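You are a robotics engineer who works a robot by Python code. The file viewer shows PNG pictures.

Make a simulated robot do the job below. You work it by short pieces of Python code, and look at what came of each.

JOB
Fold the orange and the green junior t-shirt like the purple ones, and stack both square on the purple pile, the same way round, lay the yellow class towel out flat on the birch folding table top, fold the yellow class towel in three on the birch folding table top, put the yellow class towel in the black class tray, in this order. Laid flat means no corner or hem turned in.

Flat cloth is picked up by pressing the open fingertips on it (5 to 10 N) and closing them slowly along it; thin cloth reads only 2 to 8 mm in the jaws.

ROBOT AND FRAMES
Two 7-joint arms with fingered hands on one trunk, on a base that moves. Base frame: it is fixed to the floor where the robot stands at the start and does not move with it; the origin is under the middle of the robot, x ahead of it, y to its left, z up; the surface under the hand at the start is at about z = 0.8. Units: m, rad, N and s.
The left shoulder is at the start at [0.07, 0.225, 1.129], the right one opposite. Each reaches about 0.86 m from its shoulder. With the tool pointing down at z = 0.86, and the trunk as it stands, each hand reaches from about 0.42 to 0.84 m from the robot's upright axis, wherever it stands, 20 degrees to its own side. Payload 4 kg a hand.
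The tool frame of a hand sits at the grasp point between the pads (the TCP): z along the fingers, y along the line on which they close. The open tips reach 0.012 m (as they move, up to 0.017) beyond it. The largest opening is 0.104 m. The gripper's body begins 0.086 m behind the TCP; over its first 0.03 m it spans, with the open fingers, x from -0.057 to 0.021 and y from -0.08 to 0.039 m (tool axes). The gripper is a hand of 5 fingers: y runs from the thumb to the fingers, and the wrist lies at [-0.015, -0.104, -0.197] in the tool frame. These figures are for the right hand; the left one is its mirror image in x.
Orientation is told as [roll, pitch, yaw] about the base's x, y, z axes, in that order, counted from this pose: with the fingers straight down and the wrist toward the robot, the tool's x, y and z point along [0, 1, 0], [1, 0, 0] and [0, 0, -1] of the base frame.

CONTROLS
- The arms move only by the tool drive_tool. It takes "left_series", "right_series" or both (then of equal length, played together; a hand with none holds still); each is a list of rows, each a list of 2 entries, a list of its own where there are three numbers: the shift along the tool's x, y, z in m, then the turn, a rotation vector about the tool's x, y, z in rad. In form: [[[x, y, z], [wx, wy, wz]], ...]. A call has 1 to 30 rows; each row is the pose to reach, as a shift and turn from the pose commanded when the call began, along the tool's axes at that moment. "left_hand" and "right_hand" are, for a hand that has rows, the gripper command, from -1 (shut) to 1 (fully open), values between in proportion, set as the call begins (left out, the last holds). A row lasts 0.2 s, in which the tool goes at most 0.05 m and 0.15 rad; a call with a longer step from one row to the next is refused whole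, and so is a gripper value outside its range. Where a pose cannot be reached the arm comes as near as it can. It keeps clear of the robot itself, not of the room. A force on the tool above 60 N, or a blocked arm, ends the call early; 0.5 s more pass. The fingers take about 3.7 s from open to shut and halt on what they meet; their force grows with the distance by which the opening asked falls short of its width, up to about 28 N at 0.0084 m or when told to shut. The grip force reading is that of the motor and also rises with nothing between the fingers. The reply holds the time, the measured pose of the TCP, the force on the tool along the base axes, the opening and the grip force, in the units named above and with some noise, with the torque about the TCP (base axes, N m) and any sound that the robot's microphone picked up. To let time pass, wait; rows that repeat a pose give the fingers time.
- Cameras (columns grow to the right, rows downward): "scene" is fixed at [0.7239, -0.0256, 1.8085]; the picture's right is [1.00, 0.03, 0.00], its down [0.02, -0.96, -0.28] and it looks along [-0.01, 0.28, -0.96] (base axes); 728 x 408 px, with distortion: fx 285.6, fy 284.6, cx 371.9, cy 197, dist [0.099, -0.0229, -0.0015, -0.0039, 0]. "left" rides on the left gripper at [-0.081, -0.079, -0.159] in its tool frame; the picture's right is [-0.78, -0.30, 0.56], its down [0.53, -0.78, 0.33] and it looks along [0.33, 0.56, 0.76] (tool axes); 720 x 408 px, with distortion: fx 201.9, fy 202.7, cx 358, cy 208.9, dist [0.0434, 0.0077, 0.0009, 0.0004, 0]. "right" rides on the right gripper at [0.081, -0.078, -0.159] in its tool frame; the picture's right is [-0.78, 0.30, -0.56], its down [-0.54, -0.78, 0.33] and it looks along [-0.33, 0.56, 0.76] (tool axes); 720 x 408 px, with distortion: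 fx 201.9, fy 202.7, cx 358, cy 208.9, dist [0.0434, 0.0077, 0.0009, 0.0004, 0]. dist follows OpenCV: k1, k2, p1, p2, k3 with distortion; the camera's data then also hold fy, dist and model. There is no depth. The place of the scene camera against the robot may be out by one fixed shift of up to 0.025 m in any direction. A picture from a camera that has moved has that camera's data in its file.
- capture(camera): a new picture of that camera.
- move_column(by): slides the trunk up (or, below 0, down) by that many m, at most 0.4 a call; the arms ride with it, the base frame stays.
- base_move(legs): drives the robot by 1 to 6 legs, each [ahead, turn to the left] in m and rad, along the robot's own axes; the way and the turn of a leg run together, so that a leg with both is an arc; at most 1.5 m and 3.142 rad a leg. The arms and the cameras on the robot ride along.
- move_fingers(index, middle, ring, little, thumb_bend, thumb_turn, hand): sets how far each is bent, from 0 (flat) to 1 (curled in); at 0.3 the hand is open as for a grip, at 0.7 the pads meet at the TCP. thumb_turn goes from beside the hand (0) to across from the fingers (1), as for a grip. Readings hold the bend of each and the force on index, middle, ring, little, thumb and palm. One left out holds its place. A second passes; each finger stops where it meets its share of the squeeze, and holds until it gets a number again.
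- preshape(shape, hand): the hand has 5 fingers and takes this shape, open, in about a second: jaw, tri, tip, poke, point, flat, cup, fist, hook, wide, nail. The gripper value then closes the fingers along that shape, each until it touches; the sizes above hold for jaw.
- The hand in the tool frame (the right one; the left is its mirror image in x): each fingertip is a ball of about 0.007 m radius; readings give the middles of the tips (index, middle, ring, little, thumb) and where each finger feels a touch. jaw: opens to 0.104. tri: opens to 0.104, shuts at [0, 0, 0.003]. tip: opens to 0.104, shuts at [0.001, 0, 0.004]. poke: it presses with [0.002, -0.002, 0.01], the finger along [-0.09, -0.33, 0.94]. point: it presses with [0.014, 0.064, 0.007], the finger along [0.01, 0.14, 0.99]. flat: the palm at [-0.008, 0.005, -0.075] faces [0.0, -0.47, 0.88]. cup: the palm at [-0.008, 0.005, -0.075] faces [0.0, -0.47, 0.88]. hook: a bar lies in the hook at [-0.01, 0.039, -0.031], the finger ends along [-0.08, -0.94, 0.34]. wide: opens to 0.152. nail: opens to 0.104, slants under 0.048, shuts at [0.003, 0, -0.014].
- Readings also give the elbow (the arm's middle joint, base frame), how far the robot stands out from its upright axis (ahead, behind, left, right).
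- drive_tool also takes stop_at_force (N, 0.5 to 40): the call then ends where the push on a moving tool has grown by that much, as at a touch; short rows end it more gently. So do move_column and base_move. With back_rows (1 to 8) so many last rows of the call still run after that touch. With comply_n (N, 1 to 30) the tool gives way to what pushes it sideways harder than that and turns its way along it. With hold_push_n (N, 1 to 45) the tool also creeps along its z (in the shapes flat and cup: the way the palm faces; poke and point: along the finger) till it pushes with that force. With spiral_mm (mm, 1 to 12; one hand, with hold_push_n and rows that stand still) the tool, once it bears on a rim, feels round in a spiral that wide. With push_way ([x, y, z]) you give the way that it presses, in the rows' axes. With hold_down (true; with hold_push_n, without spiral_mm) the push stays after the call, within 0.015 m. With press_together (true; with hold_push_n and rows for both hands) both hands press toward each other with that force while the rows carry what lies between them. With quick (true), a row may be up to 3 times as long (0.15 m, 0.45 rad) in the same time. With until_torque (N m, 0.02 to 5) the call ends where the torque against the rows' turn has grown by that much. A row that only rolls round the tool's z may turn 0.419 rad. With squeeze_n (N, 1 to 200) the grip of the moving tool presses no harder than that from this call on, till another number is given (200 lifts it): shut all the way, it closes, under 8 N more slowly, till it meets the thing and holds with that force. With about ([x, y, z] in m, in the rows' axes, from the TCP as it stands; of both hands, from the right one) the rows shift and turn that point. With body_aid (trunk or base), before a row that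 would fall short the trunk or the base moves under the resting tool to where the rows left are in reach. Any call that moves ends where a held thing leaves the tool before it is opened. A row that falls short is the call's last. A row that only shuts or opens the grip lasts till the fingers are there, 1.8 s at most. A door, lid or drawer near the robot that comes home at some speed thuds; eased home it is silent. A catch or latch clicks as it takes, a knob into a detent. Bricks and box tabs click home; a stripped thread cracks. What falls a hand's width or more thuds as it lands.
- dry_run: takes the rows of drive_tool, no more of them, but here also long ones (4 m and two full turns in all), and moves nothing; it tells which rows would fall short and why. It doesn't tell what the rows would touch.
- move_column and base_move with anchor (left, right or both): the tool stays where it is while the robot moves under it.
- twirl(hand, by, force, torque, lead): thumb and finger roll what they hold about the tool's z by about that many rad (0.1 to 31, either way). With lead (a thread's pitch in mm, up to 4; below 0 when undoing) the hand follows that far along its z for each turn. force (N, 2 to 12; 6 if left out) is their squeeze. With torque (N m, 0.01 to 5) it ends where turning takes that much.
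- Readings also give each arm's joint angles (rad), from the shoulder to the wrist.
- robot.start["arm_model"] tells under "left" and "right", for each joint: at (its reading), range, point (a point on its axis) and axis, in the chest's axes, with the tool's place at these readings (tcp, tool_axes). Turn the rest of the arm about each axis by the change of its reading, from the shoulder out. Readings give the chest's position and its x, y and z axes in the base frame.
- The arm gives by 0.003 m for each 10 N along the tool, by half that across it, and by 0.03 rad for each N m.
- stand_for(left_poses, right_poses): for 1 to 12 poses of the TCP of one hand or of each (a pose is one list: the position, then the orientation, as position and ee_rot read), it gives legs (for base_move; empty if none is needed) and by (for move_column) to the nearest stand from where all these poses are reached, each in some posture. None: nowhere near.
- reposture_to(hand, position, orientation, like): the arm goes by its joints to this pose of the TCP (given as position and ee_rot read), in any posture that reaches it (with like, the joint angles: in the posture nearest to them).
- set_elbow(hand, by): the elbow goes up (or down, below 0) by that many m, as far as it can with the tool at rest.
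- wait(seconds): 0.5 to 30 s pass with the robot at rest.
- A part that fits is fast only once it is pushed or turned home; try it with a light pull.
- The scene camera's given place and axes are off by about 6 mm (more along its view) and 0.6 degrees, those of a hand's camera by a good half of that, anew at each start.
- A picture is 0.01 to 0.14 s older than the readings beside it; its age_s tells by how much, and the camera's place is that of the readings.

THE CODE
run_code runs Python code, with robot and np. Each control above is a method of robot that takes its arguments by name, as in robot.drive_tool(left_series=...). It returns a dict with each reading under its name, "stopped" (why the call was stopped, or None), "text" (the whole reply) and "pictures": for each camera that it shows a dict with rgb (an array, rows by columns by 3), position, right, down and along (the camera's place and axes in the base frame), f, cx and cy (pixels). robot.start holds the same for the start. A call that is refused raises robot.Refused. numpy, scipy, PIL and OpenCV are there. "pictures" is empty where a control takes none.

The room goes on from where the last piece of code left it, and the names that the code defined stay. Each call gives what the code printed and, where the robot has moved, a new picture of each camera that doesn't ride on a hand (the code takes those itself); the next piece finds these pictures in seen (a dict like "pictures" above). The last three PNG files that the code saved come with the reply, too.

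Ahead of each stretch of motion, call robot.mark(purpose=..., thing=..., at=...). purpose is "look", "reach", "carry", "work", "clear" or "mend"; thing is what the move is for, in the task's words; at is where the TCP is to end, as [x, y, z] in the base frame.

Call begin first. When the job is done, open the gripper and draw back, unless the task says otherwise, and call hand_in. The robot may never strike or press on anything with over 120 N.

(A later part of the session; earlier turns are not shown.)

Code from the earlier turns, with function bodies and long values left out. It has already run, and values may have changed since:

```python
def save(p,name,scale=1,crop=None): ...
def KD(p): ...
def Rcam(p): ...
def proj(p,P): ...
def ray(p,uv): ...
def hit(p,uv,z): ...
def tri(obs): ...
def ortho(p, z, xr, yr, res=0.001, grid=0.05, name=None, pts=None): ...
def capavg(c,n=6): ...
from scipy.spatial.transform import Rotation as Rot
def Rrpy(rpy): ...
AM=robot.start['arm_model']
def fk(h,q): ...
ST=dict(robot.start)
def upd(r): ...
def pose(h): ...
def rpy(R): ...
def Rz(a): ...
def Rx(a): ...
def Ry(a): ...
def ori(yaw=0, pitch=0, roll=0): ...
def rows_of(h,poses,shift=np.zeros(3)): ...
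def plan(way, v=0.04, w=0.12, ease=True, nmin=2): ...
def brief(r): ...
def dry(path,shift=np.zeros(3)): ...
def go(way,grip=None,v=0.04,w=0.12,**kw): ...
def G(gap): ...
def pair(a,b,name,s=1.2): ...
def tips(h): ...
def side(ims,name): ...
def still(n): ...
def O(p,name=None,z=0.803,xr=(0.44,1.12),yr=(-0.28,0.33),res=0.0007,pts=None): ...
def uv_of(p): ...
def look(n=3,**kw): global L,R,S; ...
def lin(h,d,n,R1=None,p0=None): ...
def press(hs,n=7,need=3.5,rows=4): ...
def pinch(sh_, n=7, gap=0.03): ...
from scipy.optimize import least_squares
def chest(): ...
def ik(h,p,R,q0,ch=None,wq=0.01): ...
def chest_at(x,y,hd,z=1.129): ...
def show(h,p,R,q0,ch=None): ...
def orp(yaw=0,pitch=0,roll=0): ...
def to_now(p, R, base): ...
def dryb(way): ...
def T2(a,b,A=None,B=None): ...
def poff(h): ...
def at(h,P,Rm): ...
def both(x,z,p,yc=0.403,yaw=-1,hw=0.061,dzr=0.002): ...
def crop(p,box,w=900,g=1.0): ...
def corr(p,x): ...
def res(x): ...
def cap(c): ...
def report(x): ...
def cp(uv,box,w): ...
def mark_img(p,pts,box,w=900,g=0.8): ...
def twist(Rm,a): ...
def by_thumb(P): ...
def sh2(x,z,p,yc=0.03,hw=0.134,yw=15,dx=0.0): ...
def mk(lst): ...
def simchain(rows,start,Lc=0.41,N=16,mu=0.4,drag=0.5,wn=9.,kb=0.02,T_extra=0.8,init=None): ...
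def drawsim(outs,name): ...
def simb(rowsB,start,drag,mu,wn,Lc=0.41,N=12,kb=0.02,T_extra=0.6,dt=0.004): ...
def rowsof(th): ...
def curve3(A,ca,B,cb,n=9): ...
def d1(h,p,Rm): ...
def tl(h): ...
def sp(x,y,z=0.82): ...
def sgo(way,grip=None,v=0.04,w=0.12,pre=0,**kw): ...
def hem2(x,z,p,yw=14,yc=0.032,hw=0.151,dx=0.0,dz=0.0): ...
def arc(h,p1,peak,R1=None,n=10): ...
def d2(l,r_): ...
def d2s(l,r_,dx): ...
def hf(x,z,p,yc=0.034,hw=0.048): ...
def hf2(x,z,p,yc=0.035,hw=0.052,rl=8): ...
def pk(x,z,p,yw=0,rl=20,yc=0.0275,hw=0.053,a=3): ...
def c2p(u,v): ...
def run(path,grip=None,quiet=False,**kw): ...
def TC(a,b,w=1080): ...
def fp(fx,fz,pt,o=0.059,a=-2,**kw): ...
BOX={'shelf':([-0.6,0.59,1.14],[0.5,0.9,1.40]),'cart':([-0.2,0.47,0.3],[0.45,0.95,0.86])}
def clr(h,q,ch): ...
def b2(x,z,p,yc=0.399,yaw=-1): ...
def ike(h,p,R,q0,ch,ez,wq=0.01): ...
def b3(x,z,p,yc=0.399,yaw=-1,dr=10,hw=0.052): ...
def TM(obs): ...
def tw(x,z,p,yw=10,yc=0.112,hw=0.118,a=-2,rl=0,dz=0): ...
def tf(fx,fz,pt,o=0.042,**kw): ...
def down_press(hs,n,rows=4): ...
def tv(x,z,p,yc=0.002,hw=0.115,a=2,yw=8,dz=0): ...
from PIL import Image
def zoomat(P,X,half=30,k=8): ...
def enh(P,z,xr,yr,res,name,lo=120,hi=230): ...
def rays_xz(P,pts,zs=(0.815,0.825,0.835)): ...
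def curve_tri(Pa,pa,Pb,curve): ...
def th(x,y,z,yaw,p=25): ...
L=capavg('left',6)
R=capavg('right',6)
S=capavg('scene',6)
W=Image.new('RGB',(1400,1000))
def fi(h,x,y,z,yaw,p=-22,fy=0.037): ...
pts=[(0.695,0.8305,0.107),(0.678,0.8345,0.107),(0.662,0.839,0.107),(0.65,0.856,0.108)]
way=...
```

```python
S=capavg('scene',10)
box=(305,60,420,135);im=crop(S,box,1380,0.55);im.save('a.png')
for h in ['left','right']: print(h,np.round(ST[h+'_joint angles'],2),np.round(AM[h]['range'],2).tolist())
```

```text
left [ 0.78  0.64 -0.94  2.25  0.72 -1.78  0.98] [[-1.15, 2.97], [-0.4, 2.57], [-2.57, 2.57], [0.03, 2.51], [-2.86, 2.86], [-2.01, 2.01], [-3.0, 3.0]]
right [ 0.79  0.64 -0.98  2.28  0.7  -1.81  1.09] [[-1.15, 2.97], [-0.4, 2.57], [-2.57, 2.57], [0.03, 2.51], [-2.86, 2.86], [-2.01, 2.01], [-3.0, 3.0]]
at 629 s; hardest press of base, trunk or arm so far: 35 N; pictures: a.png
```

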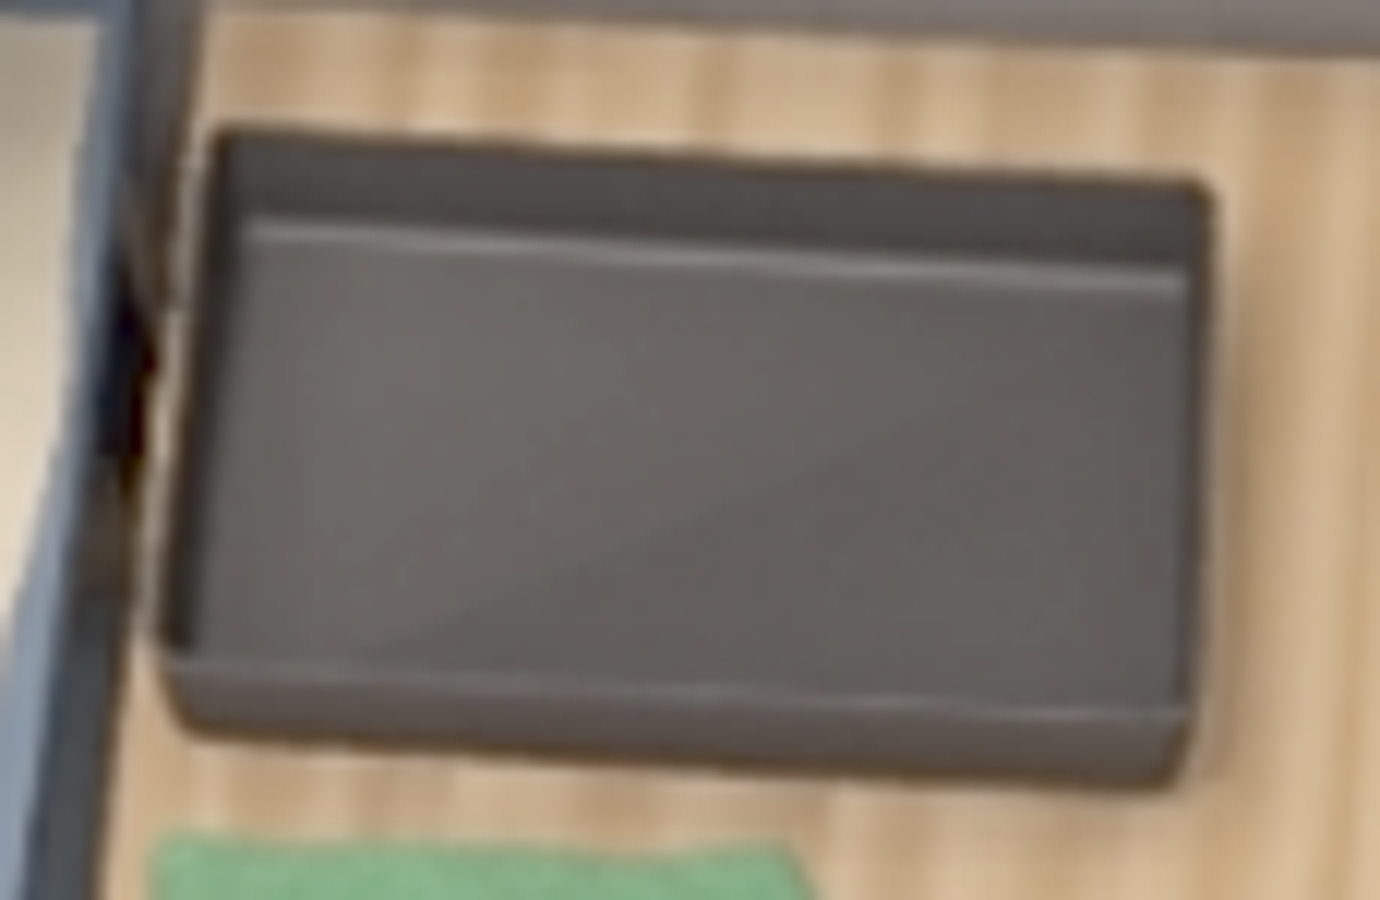

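```python
def H(uv,z): return np.round(hit(S,cp(uv,box,1380),z)[0],3).tolist()
for z in (0.845,0.855): print('rim',z,[H(uv,z) for uv in [(205,122),(1218,177),(1200,718),(153,658)]])
print('floor in',[H(uv,0.805) for uv in [(245,235),(1183,288),(1175,700),(195,650)]])
print('outer bottom',[H(uv,0.801) for uv in [(182,738),(1178,795)]])
BOX['pile']=([0.49,0.30,0.7],[0.74,0.51,0.892])
def lay(y,z,p,xc=0.664,hw=0.10,yw=8,a=88,rl=0):
    n=np.array([-np.sin(np.radians(a)),np.cos(np.radians(a)),0]);c=np.array([xc,y,z])
    return (c+n*hw,ori(a-yw,p,-rl)),(c-n*hw,ori(a+yw,p,rl))
def ikq(h,p,R,q0,ch,ez=None,wq=0.01):
    c,A=ch;pl=A.T@(np.array(p)-c);Rl=A.T@R
    rg=np.array(AM[h]['range']);q0=np.clip(np.array(q0,float),rg[:,0]+1e-3,rg[:,1]-1e-3)
    def f(q):
        a,B,pts,ax=fk(h,q)
        return np.r_[(a-pl)*10,2*Rot.from_matrix(Rl.T@B).as_rotvec(),wq*(q-q0),0 if ez is None else 0.3*((c+A@pts[3])[2]-ez)]
    s=least_squares(f,q0,bounds=(rg[:,0],rg[:,1]),max_nfev=80);a,B,pts,ax=fk(h,s.x)
    print('  ',h[0],np.round(p,3),np.round(s.x,2),'err %.3f %.1f'%(np.linalg.norm(a-pl),np.degrees(Rot.from_matrix(Rl.T@B).magnitude())),'el',np.round(c+A@pts[3],2),'wr',np.round(c+A@pts[5],2),clr(h,s.x,ch))
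    return s.x
for base in [(0.245,0.08,65),(0.24,0.14,65),(0.24,0.14,75)]:
    print(base);ch=chest_at(*base,z=1.149)
    for k,h in enumerate(['left','right']):
        q=ST[h+'_joint angles']
        for w in [(0.6,1.06,45),(0.72,0.95,42),(0.68,0.89,30),(0.645,0.845,18)]:
            q=ikq(h,*lay(*w)[k],q,ch,ez=1.0)
```

```text
rim 0.845 [[0.505, 0.774, 0.845], [0.833, 0.761, 0.845], [0.827, 0.566, 0.845], [0.5, 0.579, 0.845]]
rim 0.855 [[0.507, 0.766, 0.855], [0.832, 0.753, 0.855], [0.826, 0.559, 0.855], [0.503, 0.572, 0.855]]
floor in [[0.511, 0.764, 0.805], [0.826, 0.751, 0.805], [0.823, 0.597, 0.805], [0.504, 0.607, 0.805]]
outer bottom [[0.501, 0.578, 0.801], [0.824, 0.565, 0.801]]
(0.245, 0.08, 65)
   l [0.564 0.603 1.06 ] [ 1.09 -0.1  -1.16  1.62 -0.46 -1.81  1.16] err 0.000 0.0 el [0.24 0.48 1.  ] wr [0.51 0.4  1.13] {'shelf': 0.083, 'cart': 0.155, 'pile': 0.189}
   l [0.564 0.723 0.95 ] [ 1.08  0.03 -1.24  1.27 -0.35 -1.42  1.41] err 0.000 0.0 el [0.2 0.5 1. ] wr [0.51 0.52 1.03] {'shelf': 0.123, 'cart': 0.137, 'pile': 0.13}
   l [0.564 0.683 0.89 ] [ 1.08  0.02 -1.32  1.29 -0.13 -1.49  1.46] err 0.000 0.0 el [0.21 0.5  1.  ] wr [0.52 0.5  1.01] {'shelf': 0.152, 'cart': 0.102, 'pile': 0.093}
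   l [0.564 0.648 0.845] [ 1.08  0.01 -1.36  1.27  0.09 -1.51  1.48] err 0.000 0.0 el [0.21 0.5  1.  ] wr [0.52 0.49 1.  ] {'shelf': 0.161, 'cart': 0.09, 'pile': 0.065}
   r [0.764 0.597 1.06 ] [ 0.78  0.83 -0.44  1.63  1.32 -0.62 -0.26] err 0.000 0.0 el [0.77 0.1  1.  ] wr [0.8  0.39 1.13] {'shelf': 0.273, 'cart': 0.361, 'pile': 0.182}
   r [0.764 0.717 0.95 ] [ 0.96  0.51 -0.68  1.03  1.59 -0.46 -0.76] err 0.000 0.0 el [0.72 0.21 0.99] wr [0.8  0.51 1.03] {'shelf': 0.316, 'cart': 0.31, 'pile': 0.112}
   r [0.764 0.677 0.89 ] [ 0.95  0.62 -0.83  1.12  1.44 -0.53 -0.5 ] err 0.000 0.0 el [0.74 0.19 1.  ] wr [0.8  0.49 1.01] {'shelf': 0.331, 'cart': 0.297, 'pile': 0.099}
   r [0.764 0.642 0.845] [ 0.95  0.65 -0.88  1.15  1.3  -0.68 -0.35] err 0.000 0.0 el [0.74 0.18 1.  ] wr [0.8  0.48 1.  ] {'shelf': 0.339, 'cart': 0.294, 'pile': 0.072}
(0.24, 0.14, 65)
   l [0.564 0.603 1.06 ] [ 1.08 -0.18 -1.23  1.68 -0.5  -1.95  1.16] err 0.000 0.0 el [0.26 0.53 1.  ] wr [0.51 0.4  1.13] {'shelf': 0.083, 'cart': 0.155, 'pile': 0.189}
   l [0.564 0.723 0.95 ] [ 1.08  0.   -1.33  1.41 -0.34 -1.6   1.45] err 0.000 0.0 el [0.21 0.56 1.  ] wr [0.51 0.52 1.03] {'shelf': 0.123, 'cart': 0.137, 'pile': 0.13}
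   l [0.564 0.683 0.89 ] [ 1.09 -0.01 -1.42  1.41 -0.11 -1.65  1.53] err 0.000 0.0 el [0.21 0.55 1.  ] wr [0.52 0.5  1.01] {'shelf': 0.132, 'cart': 0.102, 'pile': 0.093}
   l [0.564 0.648 0.845] [ 1.09 -0.03 -1.45  1.39  0.11 -1.65  1.58] err 0.000 0.0 el [0.22 0.55 1.  ] wr [0.52 0.49 1.  ] {'shelf': 0.133, 'cart': 0.09, 'pile': 0.065}
   r [0.764 0.597 1.06 ] [ 0.58  0.96 -0.27  1.8   1.4  -0.61 -0.25] err 0.000 0.0 el [0.77 0.1  1.  ] wr [0.8  0.39 1.13] {'shelf': 0.273, 'cart': 0.361, 'pile': 0.182}
   r [0.764 0.717 0.95 ] [ 0.86  0.72 -0.73  1.31  1.57 -0.4  -0.59] err 0.000 0.0 el [0.75 0.21 0.99] wr [0.8  0.51 1.03] {'shelf': 0.316, 'cart': 0.31, 'pile': 0.114}
   r [0.764 0.677 0.89 ] [ 0.84  0.8  -0.82  1.37  1.41 -0.49 -0.38] err 0.000 0.0 el [0.76 0.18 1.  ] wr [0.8  0.49 1.01] {'shelf': 0.331, 'cart': 0.297, 'pile': 0.099}
   r [0.764 0.642 0.845] [ 0.83  0.83 -0.85  1.39  1.3  -0.66 -0.26] err 0.000 0.0 el [0.76 0.17 1.  ] wr [0.8  0.48 1.  ] {'shelf': 0.339, 'cart': 0.294, 'pile': 0.072}
(0.24, 0.14, 75)
   l [0.564 0.603 1.06 ] [ 1.05 -0.37 -1.25  1.53 -0.51 -1.82  1.16] err 0.000 0.0 el [0.24 0.49 1.01] wr [0.51 0.4  1.13] {'shelf': 0.083, 'cart': 0.156, 'pile': 0.189}
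   l [0.564 0.723 0.95 ] [ 1.06 -0.23 -1.33  1.21 -0.39 -1.45  1.42] err 0.000 0.0 el [0.2  0.51 1.  ] wr [0.51 0.52 1.03] {'shelf': 0.123, 'cart': 0.137, 'pile': 0.13}
   l [0.564 0.683 0.89 ] [ 1.06 -0.24 -1.41  1.21 -0.15 -1.51  1.47] err 0.000 0.0 el [0.21 0.51 1.  ] wr [0.52 0.5  1.01] {'shelf': 0.151, 'cart': 0.102, 'pile': 0.093}
   l [0.564 0.648 0.845] [ 1.06 -0.25 -1.45  1.19  0.06 -1.53  1.49] err 0.000 0.0 el [0.21 0.51 1.  ] wr [0.52 0.49 1.  ] {'shelf': 0.156, 'cart': 0.09, 'pile': 0.065}
   r [0.764 0.597 1.06 ] [ 0.1   1.05  0.25  1.91  1.44 -0.63 -0.26] err 0.000 0.0 el [0.76 0.11 0.99] wr [0.8  0.39 1.13] {'shelf': 0.273, 'cart': 0.361, 'pile': 0.178}
   r [0.764 0.717 0.95 ] [ 0.59  0.94 -0.47  1.47  1.52 -0.38 -0.49] err 0.000 0.0 el [0.76 0.2  0.99] wr [0.8  0.51 1.03] {'shelf': 0.316, 'cart': 0.31, 'pile': 0.115}
   r [0.764 0.677 0.89 ] [ 0.53  1.02 -0.51  1.53  1.38 -0.48 -0.32] err 0.000 0.0 el [0.77 0.18 1.  ] wr [0.8  0.49 1.01] {'shelf': 0.331, 'cart': 0.297, 'pile': 0.099}
   r [0.764 0.642 0.845] [ 0.5   1.03 -0.52  1.55  1.28 -0.65 -0.22] err 0.000 0.0 el [0.77 0.17 1.  ] wr [0.8  0.48 1.  ] {'shelf': 0.339, 'cart': 0.294, 'pile': 0.072}
at 629 s; hardest press of base, trunk or arm so far: 35 N; pictures: none, as the robot has not moved
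```

```python
L=capavg('left',5);R=capavg('right',5)
print('table edge');rays_xz(L,[(870,814),(1000,762),(1439,617)],zs=(0.801,));rays_xz(R,[(1,572),(440,792)],zs=(0.801,))
O(L,'a.png',z=0.815,xr=(0.6,0.85),yr=(-0.2,0.2),res=0.0005)
O(R,'b.png',z=0.815,xr=(0.6,0.85),yr=(-0.2,0.2),res=0.0005)
O(S,'c.png',z=0.815,xr=(0.6,0.85),yr=(-0.2,0.2),res=0.0005)
```

```text
table edge
(870, 814) [[0.471, 0.16]]
(1000, 762) [[0.468, 0.095]]
(1439, 617) [[0.463, -0.04]]
(1, 572) [[0.466, 0.051]]
(440, 792) [[0.459, -0.106]]
at 629 s; hardest press of base, trunk or arm so far: 35 N; pictures: a.png, b.png, c.png
```

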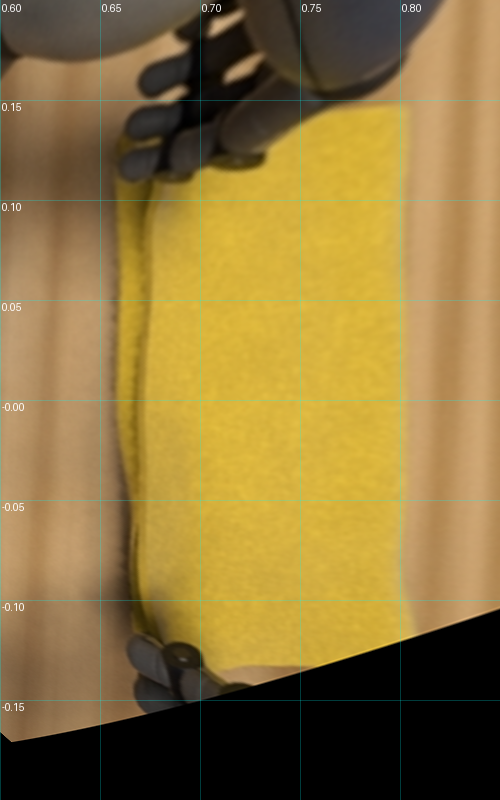

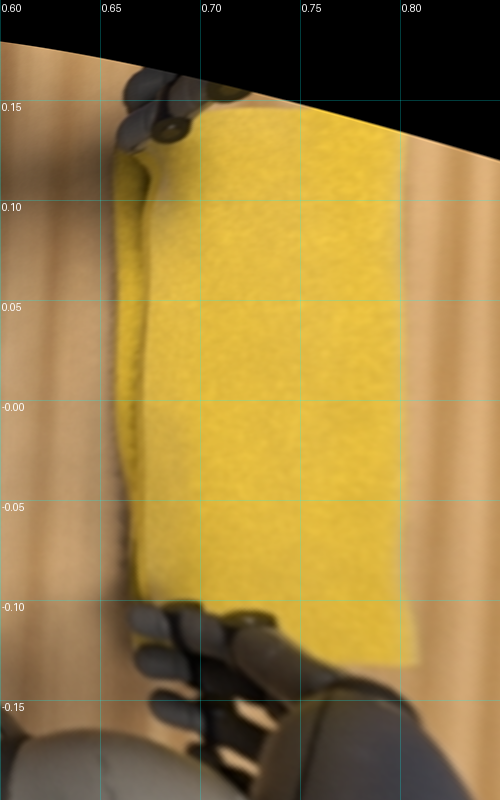

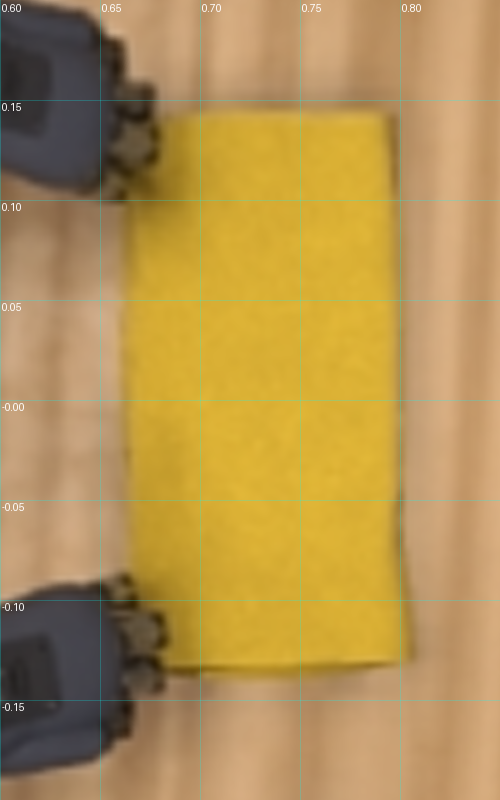

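```python
kw=dict(yc=-0.003,hw=0.095,a=-2,yw=8)
def ep(x,z,p,**k): return tv(x,z,p,**dict(kw,**k))
b0=(0.0,-0.028,2.75)
w=[ep(0.465,0.835,-8,hw=0.105),ep(0.43,0.85,25),ep(0.405,0.82,62),ep(0.42,0.80,78),ep(0.447,0.808,80),ep(0.45,0.9,65),ep(0.48,1.06,48)]
print(dryb({'left':[(a[0],a[1],b0) for a,b in w],'right':[(b[0],b[1],b0) for a,b in w]}))
robot.mark(purpose='reach',thing='yellow class towel, folded',at=[0.706,0.004,0.828])
pts=[(0.70,0.856),(0.738,0.842),(0.742,0.8215)]
way={'left':[fi('left',x-0.001,0.004+0.103,z,-10,-10) for x,z in pts],'right':[fi('right',x+0.001,0.004-0.103,z,12,-10) for x,z in pts]}
sgo(way,v=0.022,w=0.08)
r=press(['left','right'],n=3,need=1.8,rows=3)
for h in ['left','right']: print(h,np.round(tips(h),4).tolist())
look(xr=(0.4,0.95),yr=(-0.25,0.25),res=0.0007,z=0.815)
```

```text
left hand would fall short: row 19, 20, 21 (row 19: joint 4 at its end (1 is at the shoulder); short by 0.017 m and 0.035 rad; the last pose is in reach with the trunk moved by 0.05 m; with body_aid the robot looks for a place from which the rows are in reach)
right hand would fall short: row 19, 20, 21 (row 19: joint 4 at its end (1 is at the shoulder); short by 0.027 m and 0.052 rad; the last pose is in reach with the trunk moved by 0.1 m; with body_aid the robot looks for a place from which the rows are in reach)
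left fingertips at the last pose, as now bent (base frame): [[0.71, 0.089, 1.085], [0.713, 0.105, 1.085], [0.713, 0.122, 1.088], [0.708, 0.138, 1.097], [0.661, 0.103, 1.03]]
right fingertips at the last pose, as now bent (base frame): [[0.704, -0.082, 1.085], [0.706, -0.099, 1.086], [0.705, -0.116, 1.088], [0.699, -0.132, 1.098], [0.654, -0.093, 1.03]]
t=630.7 stop=None
 l p=[0.706, 0.1101, 0.8319] rpy=[-0.1, 9.9, -10.0] F=[1.2, 0.8, 0.0] gap=0.0608 gf=0.0 ff=[0.0, 0.0, 0.0, 0.0, 0.0, 0.0] el=[0.467, 0.38, 0.96]
 r p=[0.7077, -0.1029, 0.8318] rpy=[0.2, 10.2, 11.8] F=[-2.3, 1.1, 2.2] gap=0.0588 gf=0.0 ff=[0.0, 0.0, 0.0, 0.1, 0.1, 0.1] el=[0.506, -0.398, 0.964]
t=634.4 stop=None
 l p=[0.7045, 0.1099, 0.8275] rpy=[-0.1, 9.6, -9.9] F=[2.2, 1.8, 1.9] gap=0.0614 gf=0.1 ff=[0.1, 0.0, 0.0, 0.1, 0.0, 0.0] el=[0.464, 0.381, 0.958]
 r p=[0.7064, -0.1034, 0.8288] rpy=[0.2, 10.1, 11.8] F=[-0.7, -1.0, 1.2] gap=0.0590 gf=0.0 ff=[0.0, 0.0, 0.0, 0.0, 0.0, 0.0] el=[0.504, -0.399, 0.962]
left [[0.7378, 0.0979, 0.8173], [0.742, 0.1149, 0.8185], [0.7451, 0.1299, 0.8205], [0.7517, 0.1444, 0.8322], [0.6673, 0.1162, 0.8311]]
right [[0.7399, -0.0906, 0.8187], [0.7429, -0.1068, 0.8187], [0.7488, -0.1229, 0.8219], [0.7565, -0.1365, 0.8344], [0.6686, -0.111, 0.8326]]
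at 634 s; hardest press of base, trunk or arm so far: 35 N; pictures: scene, a.png, b.png, c.png
```

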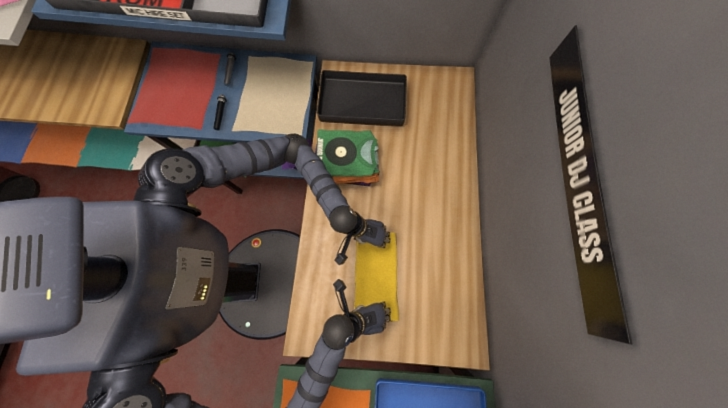

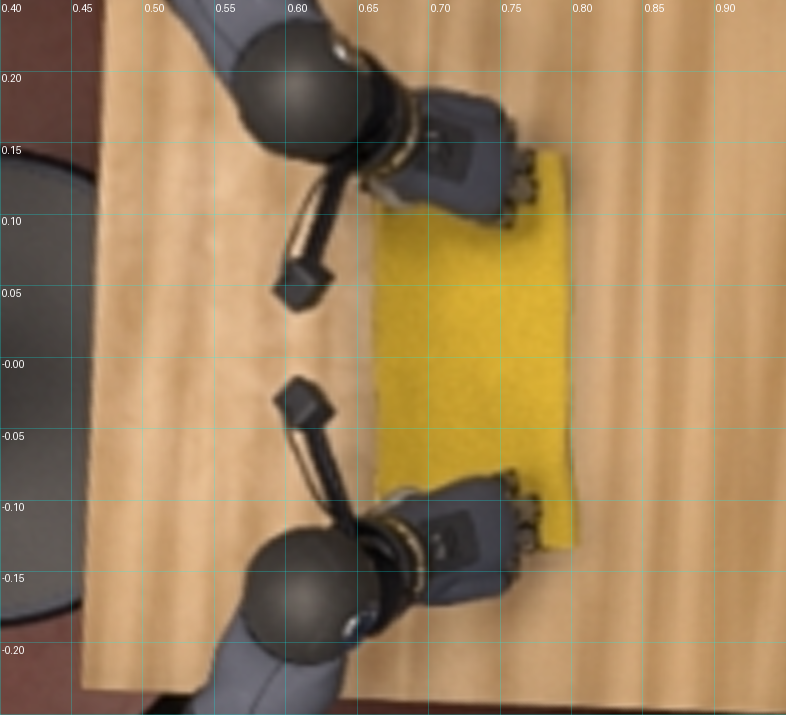

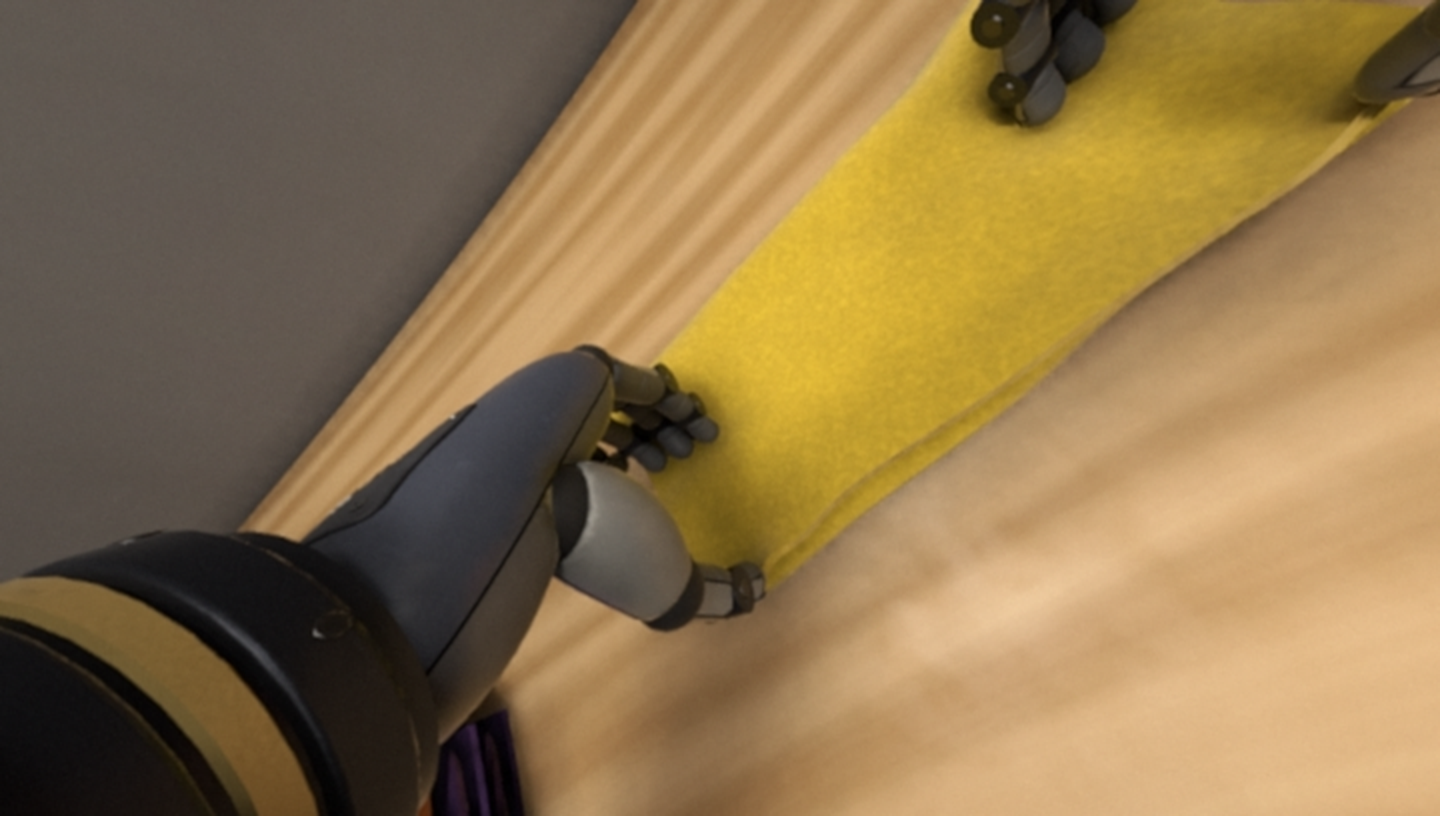

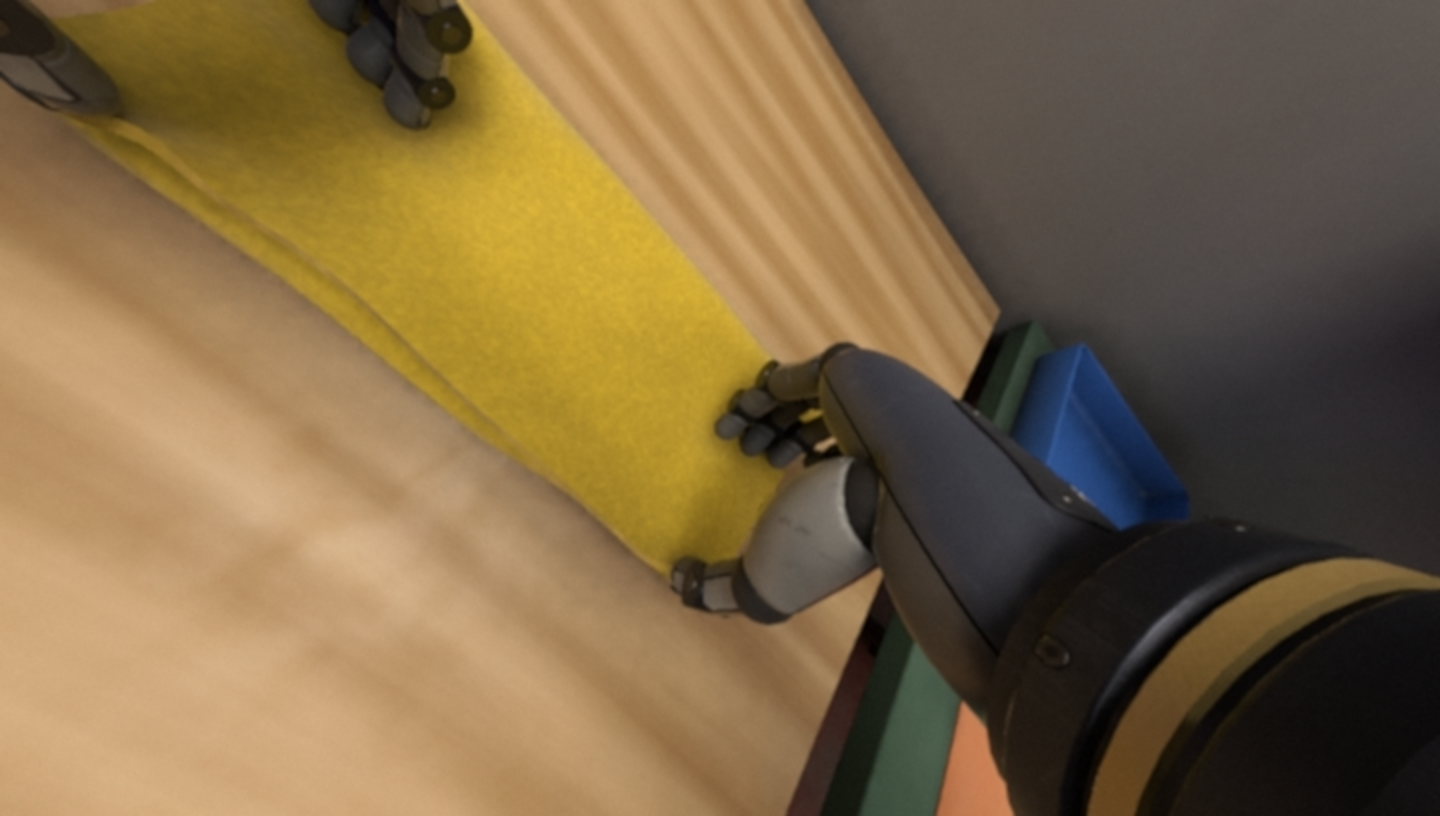

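```python
robot.mark(purpose='carry',thing='yellow class towel, to the table edge',at=[0.475,-0.03,0.828])
r=upd(robot.base_move(legs=[[-0.228,-0.052]]));brief(r);print(ST['robot x, y, heading'],ST['chest position'])
for h in ['left','right']: print(h,np.round(tips(h),4).tolist())
look(xr=(0.35,0.9),yr=(-0.25,0.25),res=0.0007,z=0.815)
```

```text
t=643.3 stop=None
 l p=[0.4858, 0.0795, 0.8273] rpy=[-0.1, 9.7, -12.6] F=[1.4, 1.1, 3.8] gap=0.0603 gf=0.0 ff=[0.0, 0.0, 0.0, 0.0, 0.0, 0.1] el=[0.258, 0.361, 0.958]
 r p=[0.4774, -0.1338, 0.8286] rpy=[0.2, 10.1, 9.1] F=[-0.4, -0.5, 1.7] gap=0.0590 gf=0.1 ff=[0.1, 0.0, 0.0, 0.0, 0.0, 0.1] el=[0.261, -0.42, 0.962]
[-0.024, -0.0305, 0.007] [-0.0248, -0.0274, 1.1497]
left [[0.5187, 0.0657, 0.8188], [0.5233, 0.0831, 0.8169], [0.5273, 0.0976, 0.8203], [0.5348, 0.112, 0.8324], [0.4489, 0.0875, 0.8309]]
right [[0.5114, -0.1226, 0.8185], [0.5146, -0.1388, 0.8193], [0.5188, -0.1553, 0.8217], [0.5259, -0.1692, 0.8343], [0.4393, -0.1396, 0.8324]]
at 643 s; hardest press of base, trunk or arm so far: 35 N; pictures: scene, a.png, b.png, c.png
```

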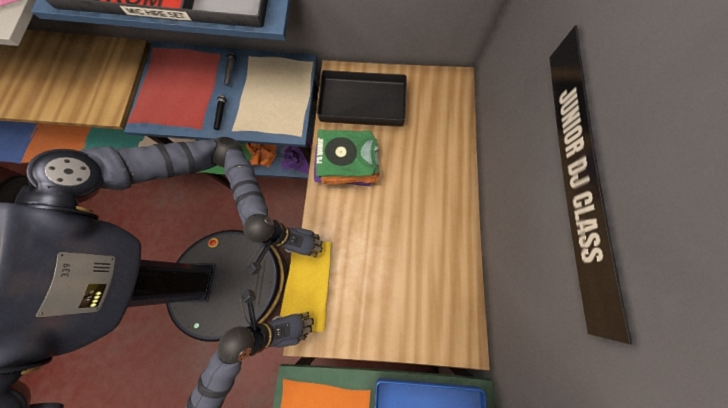

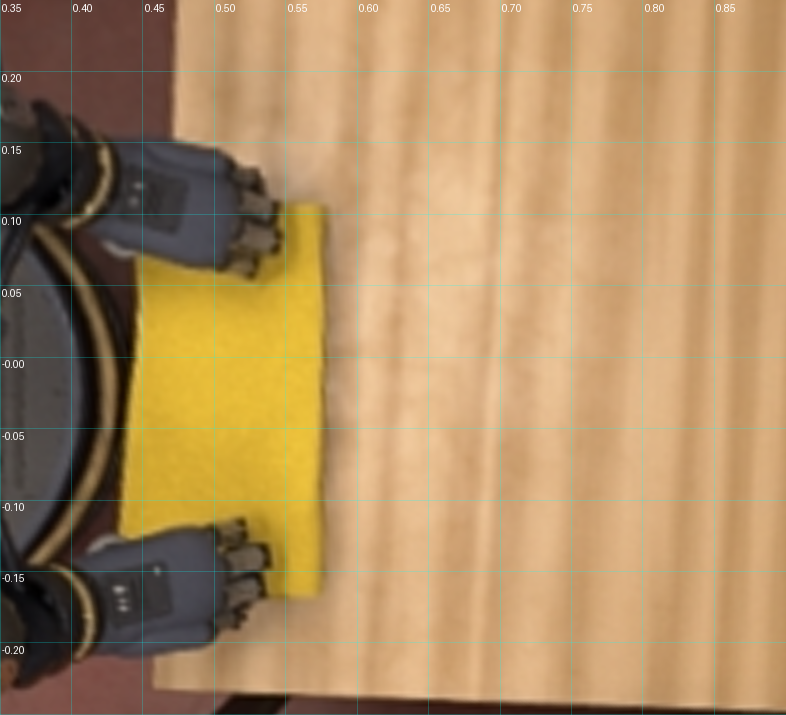

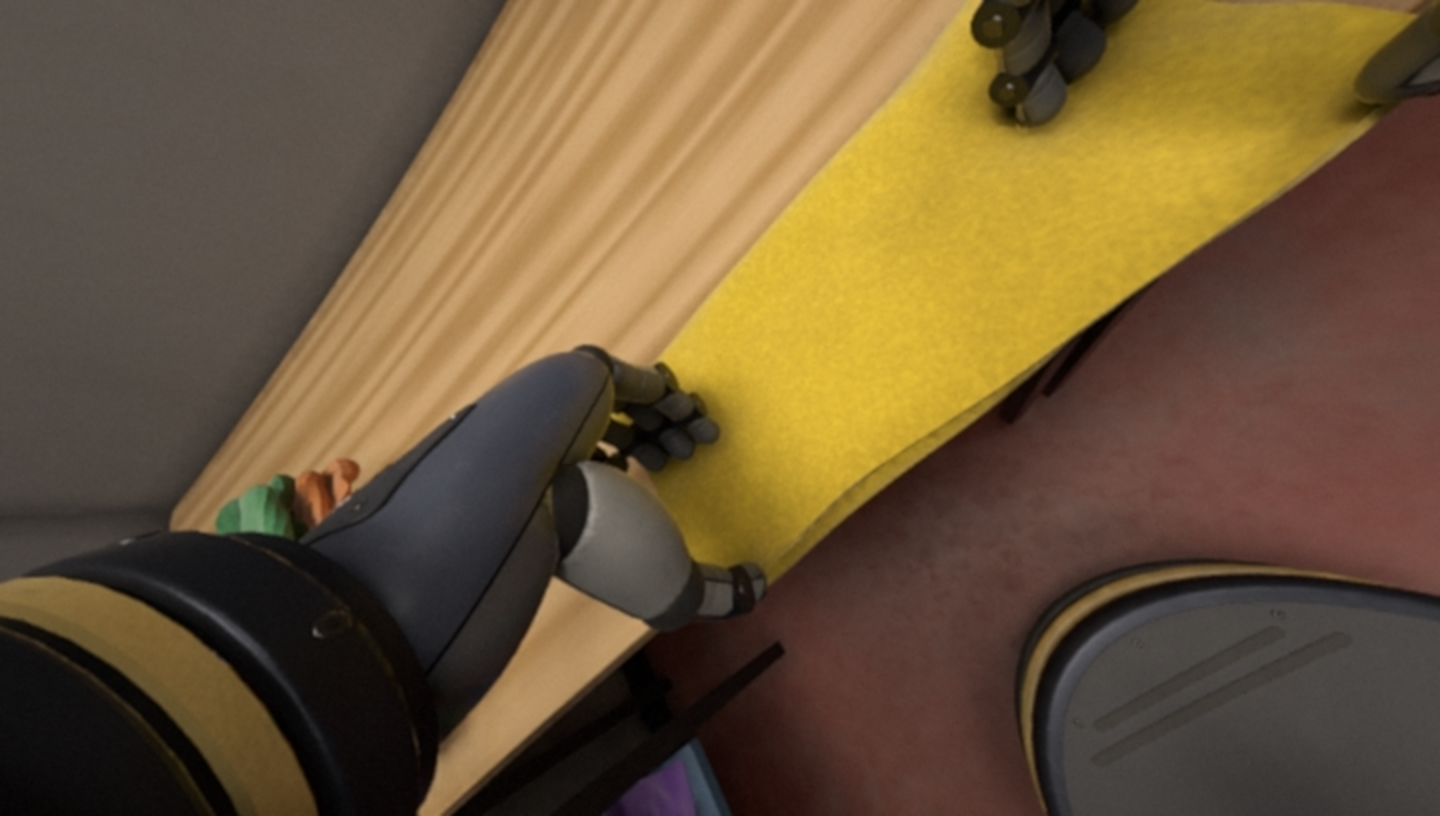

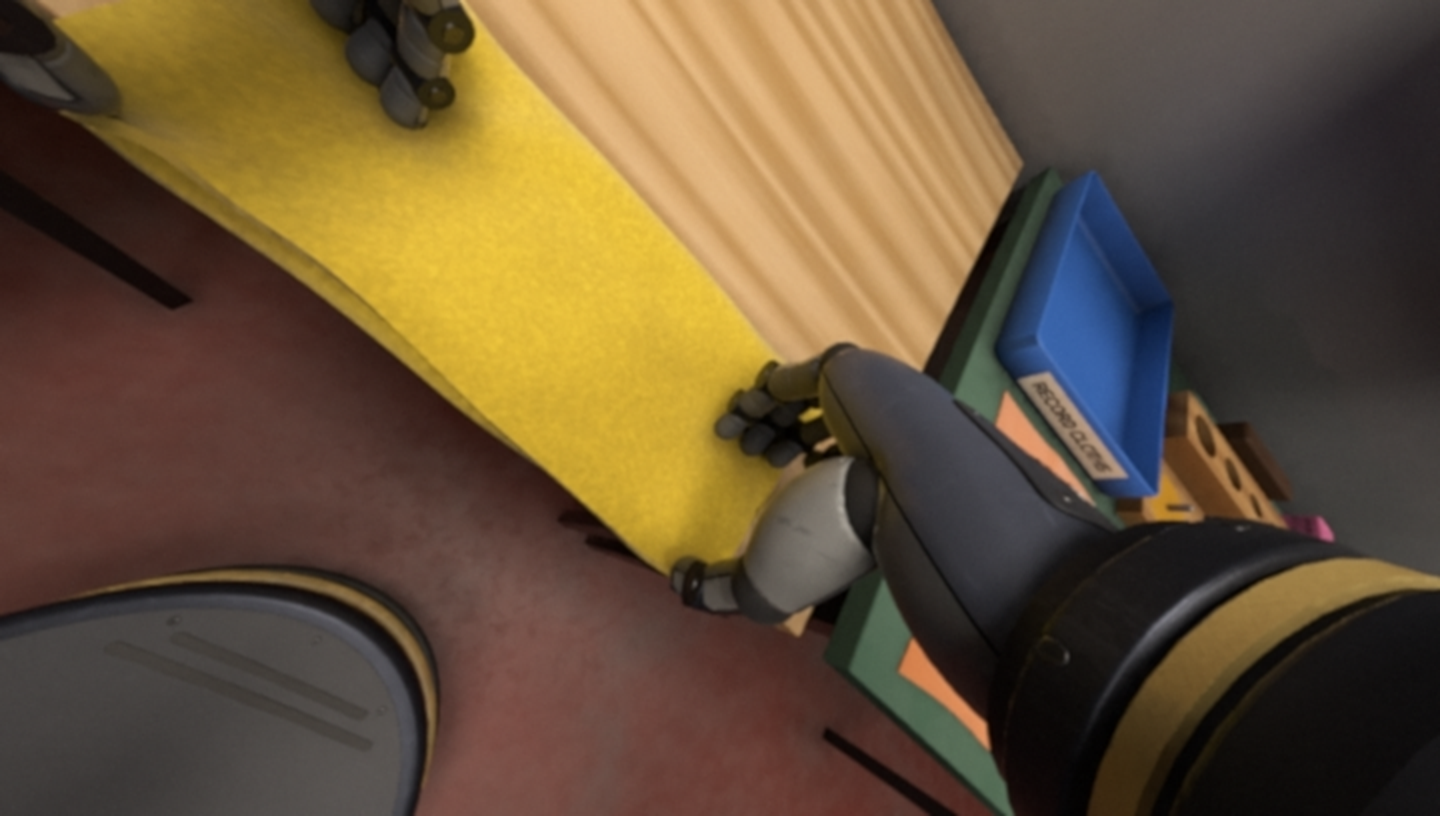

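```python
kw=dict(yc=-0.028,hw=0.095,a=-2.6,yw=8)
w=[ep(0.452,0.852,-2,hw=0.106,yw=10),ep(0.412,0.868,30,hw=0.10),ep(0.386,0.825,65),ep(0.392,0.806,78)]
pl,Rl=pose('left');pr,Rr=pose('right')
d={'left':[(pl+[-0.027,0.001,0],Rl)],'right':[(pr+[-0.025,0.001,0],Rr)]}
full={h:d[h]+mk(w)[h] for h in d};print(dry(plan(full)))
robot.mark(purpose='carry',thing='yellow class towel, to the table edge',at=[0.456,-0.026,0.828])
sgo(d,v=0.012)
robot.mark(purpose='reach',thing='yellow class towel, overhanging edge',at=[0.392,-0.028,0.806])
sgo(mk(w),grip={'left':G(0.085),'right':G(0.085)},v=0.03,w=0.125)
for h in ['left','right']: print(h,np.round(tips(h),4).tolist())
look(xr=(0.35,0.9),yr=(-0.25,0.25),res=0.0007,z=0.815)
```

```text
every row is in reach
left fingertips at the last pose, as now bent (base frame): [[0.405, 0.059, 0.841], [0.409, 0.075, 0.842], [0.408, 0.092, 0.842], [0.4, 0.11, 0.847], [0.391, 0.068, 0.768]]
right fingertips at the last pose, as now bent (base frame): [[0.398, -0.116, 0.842], [0.399, -0.133, 0.842], [0.398, -0.15, 0.843], [0.388, -0.166, 0.848], [0.382, -0.123, 0.768]]
t=644.8 stop=None
 l p=[0.459, 0.0806, 0.8277] rpy=[0.0, 9.4, -12.6] F=[2.2, 1.4, 2.9] gap=0.0616 gf=0.1 ff=[0.0, 0.0, 0.1, 0.0, 0.1, 0.0] el=[0.246, 0.37, 0.953]
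 r p=[0.4526, -0.1329, 0.8291] rpy=[0.1, 10.1, 9.1] F=[0.4, 0.4, 0.3] gap=0.0593 gf=0.0 ff=[0.1, 0.0, 0.1, 0.1, 0.0, 0.0] el=[0.252, -0.426, 0.958]
t=648.5 stop=None
 l p=[0.396, 0.0665, 0.806] rpy=[0.4, -77.9, -11.1] F=[0.0, 0.1, 2.4] gap=0.0861 gf=0.1 ff=[0.1, 0.1, 0.1, 0.0, 0.0, 0.0] el=[0.086, 0.382, 0.879]
 r p=[0.3872, -0.1222, 0.8055] rpy=[0.5, -78.2, 5.1] F=[0.7, 4.1, 2.2] gap=0.0855 gf=0.1 ff=[0.0, 0.0, 0.0, 0.0, 0.1, 0.0] el=[0.118, -0.43, 0.881]
left [[0.4094, 0.0575, 0.8531], [0.412, 0.0746, 0.8539], [0.4117, 0.0911, 0.8556], [0.3999, 0.1092, 0.8582], [0.3893, 0.0686, 0.7563]]
right [[0.4007, -0.1157, 0.8531], [0.4023, -0.132, 0.854], [0.4004, -0.1495, 0.8542], [0.387, -0.164, 0.8571], [0.3792, -0.1226, 0.7547]]
at 649 s; hardest press of base, trunk or arm so far: 35 N; pictures: scene, a.png, b.png, c.png
```

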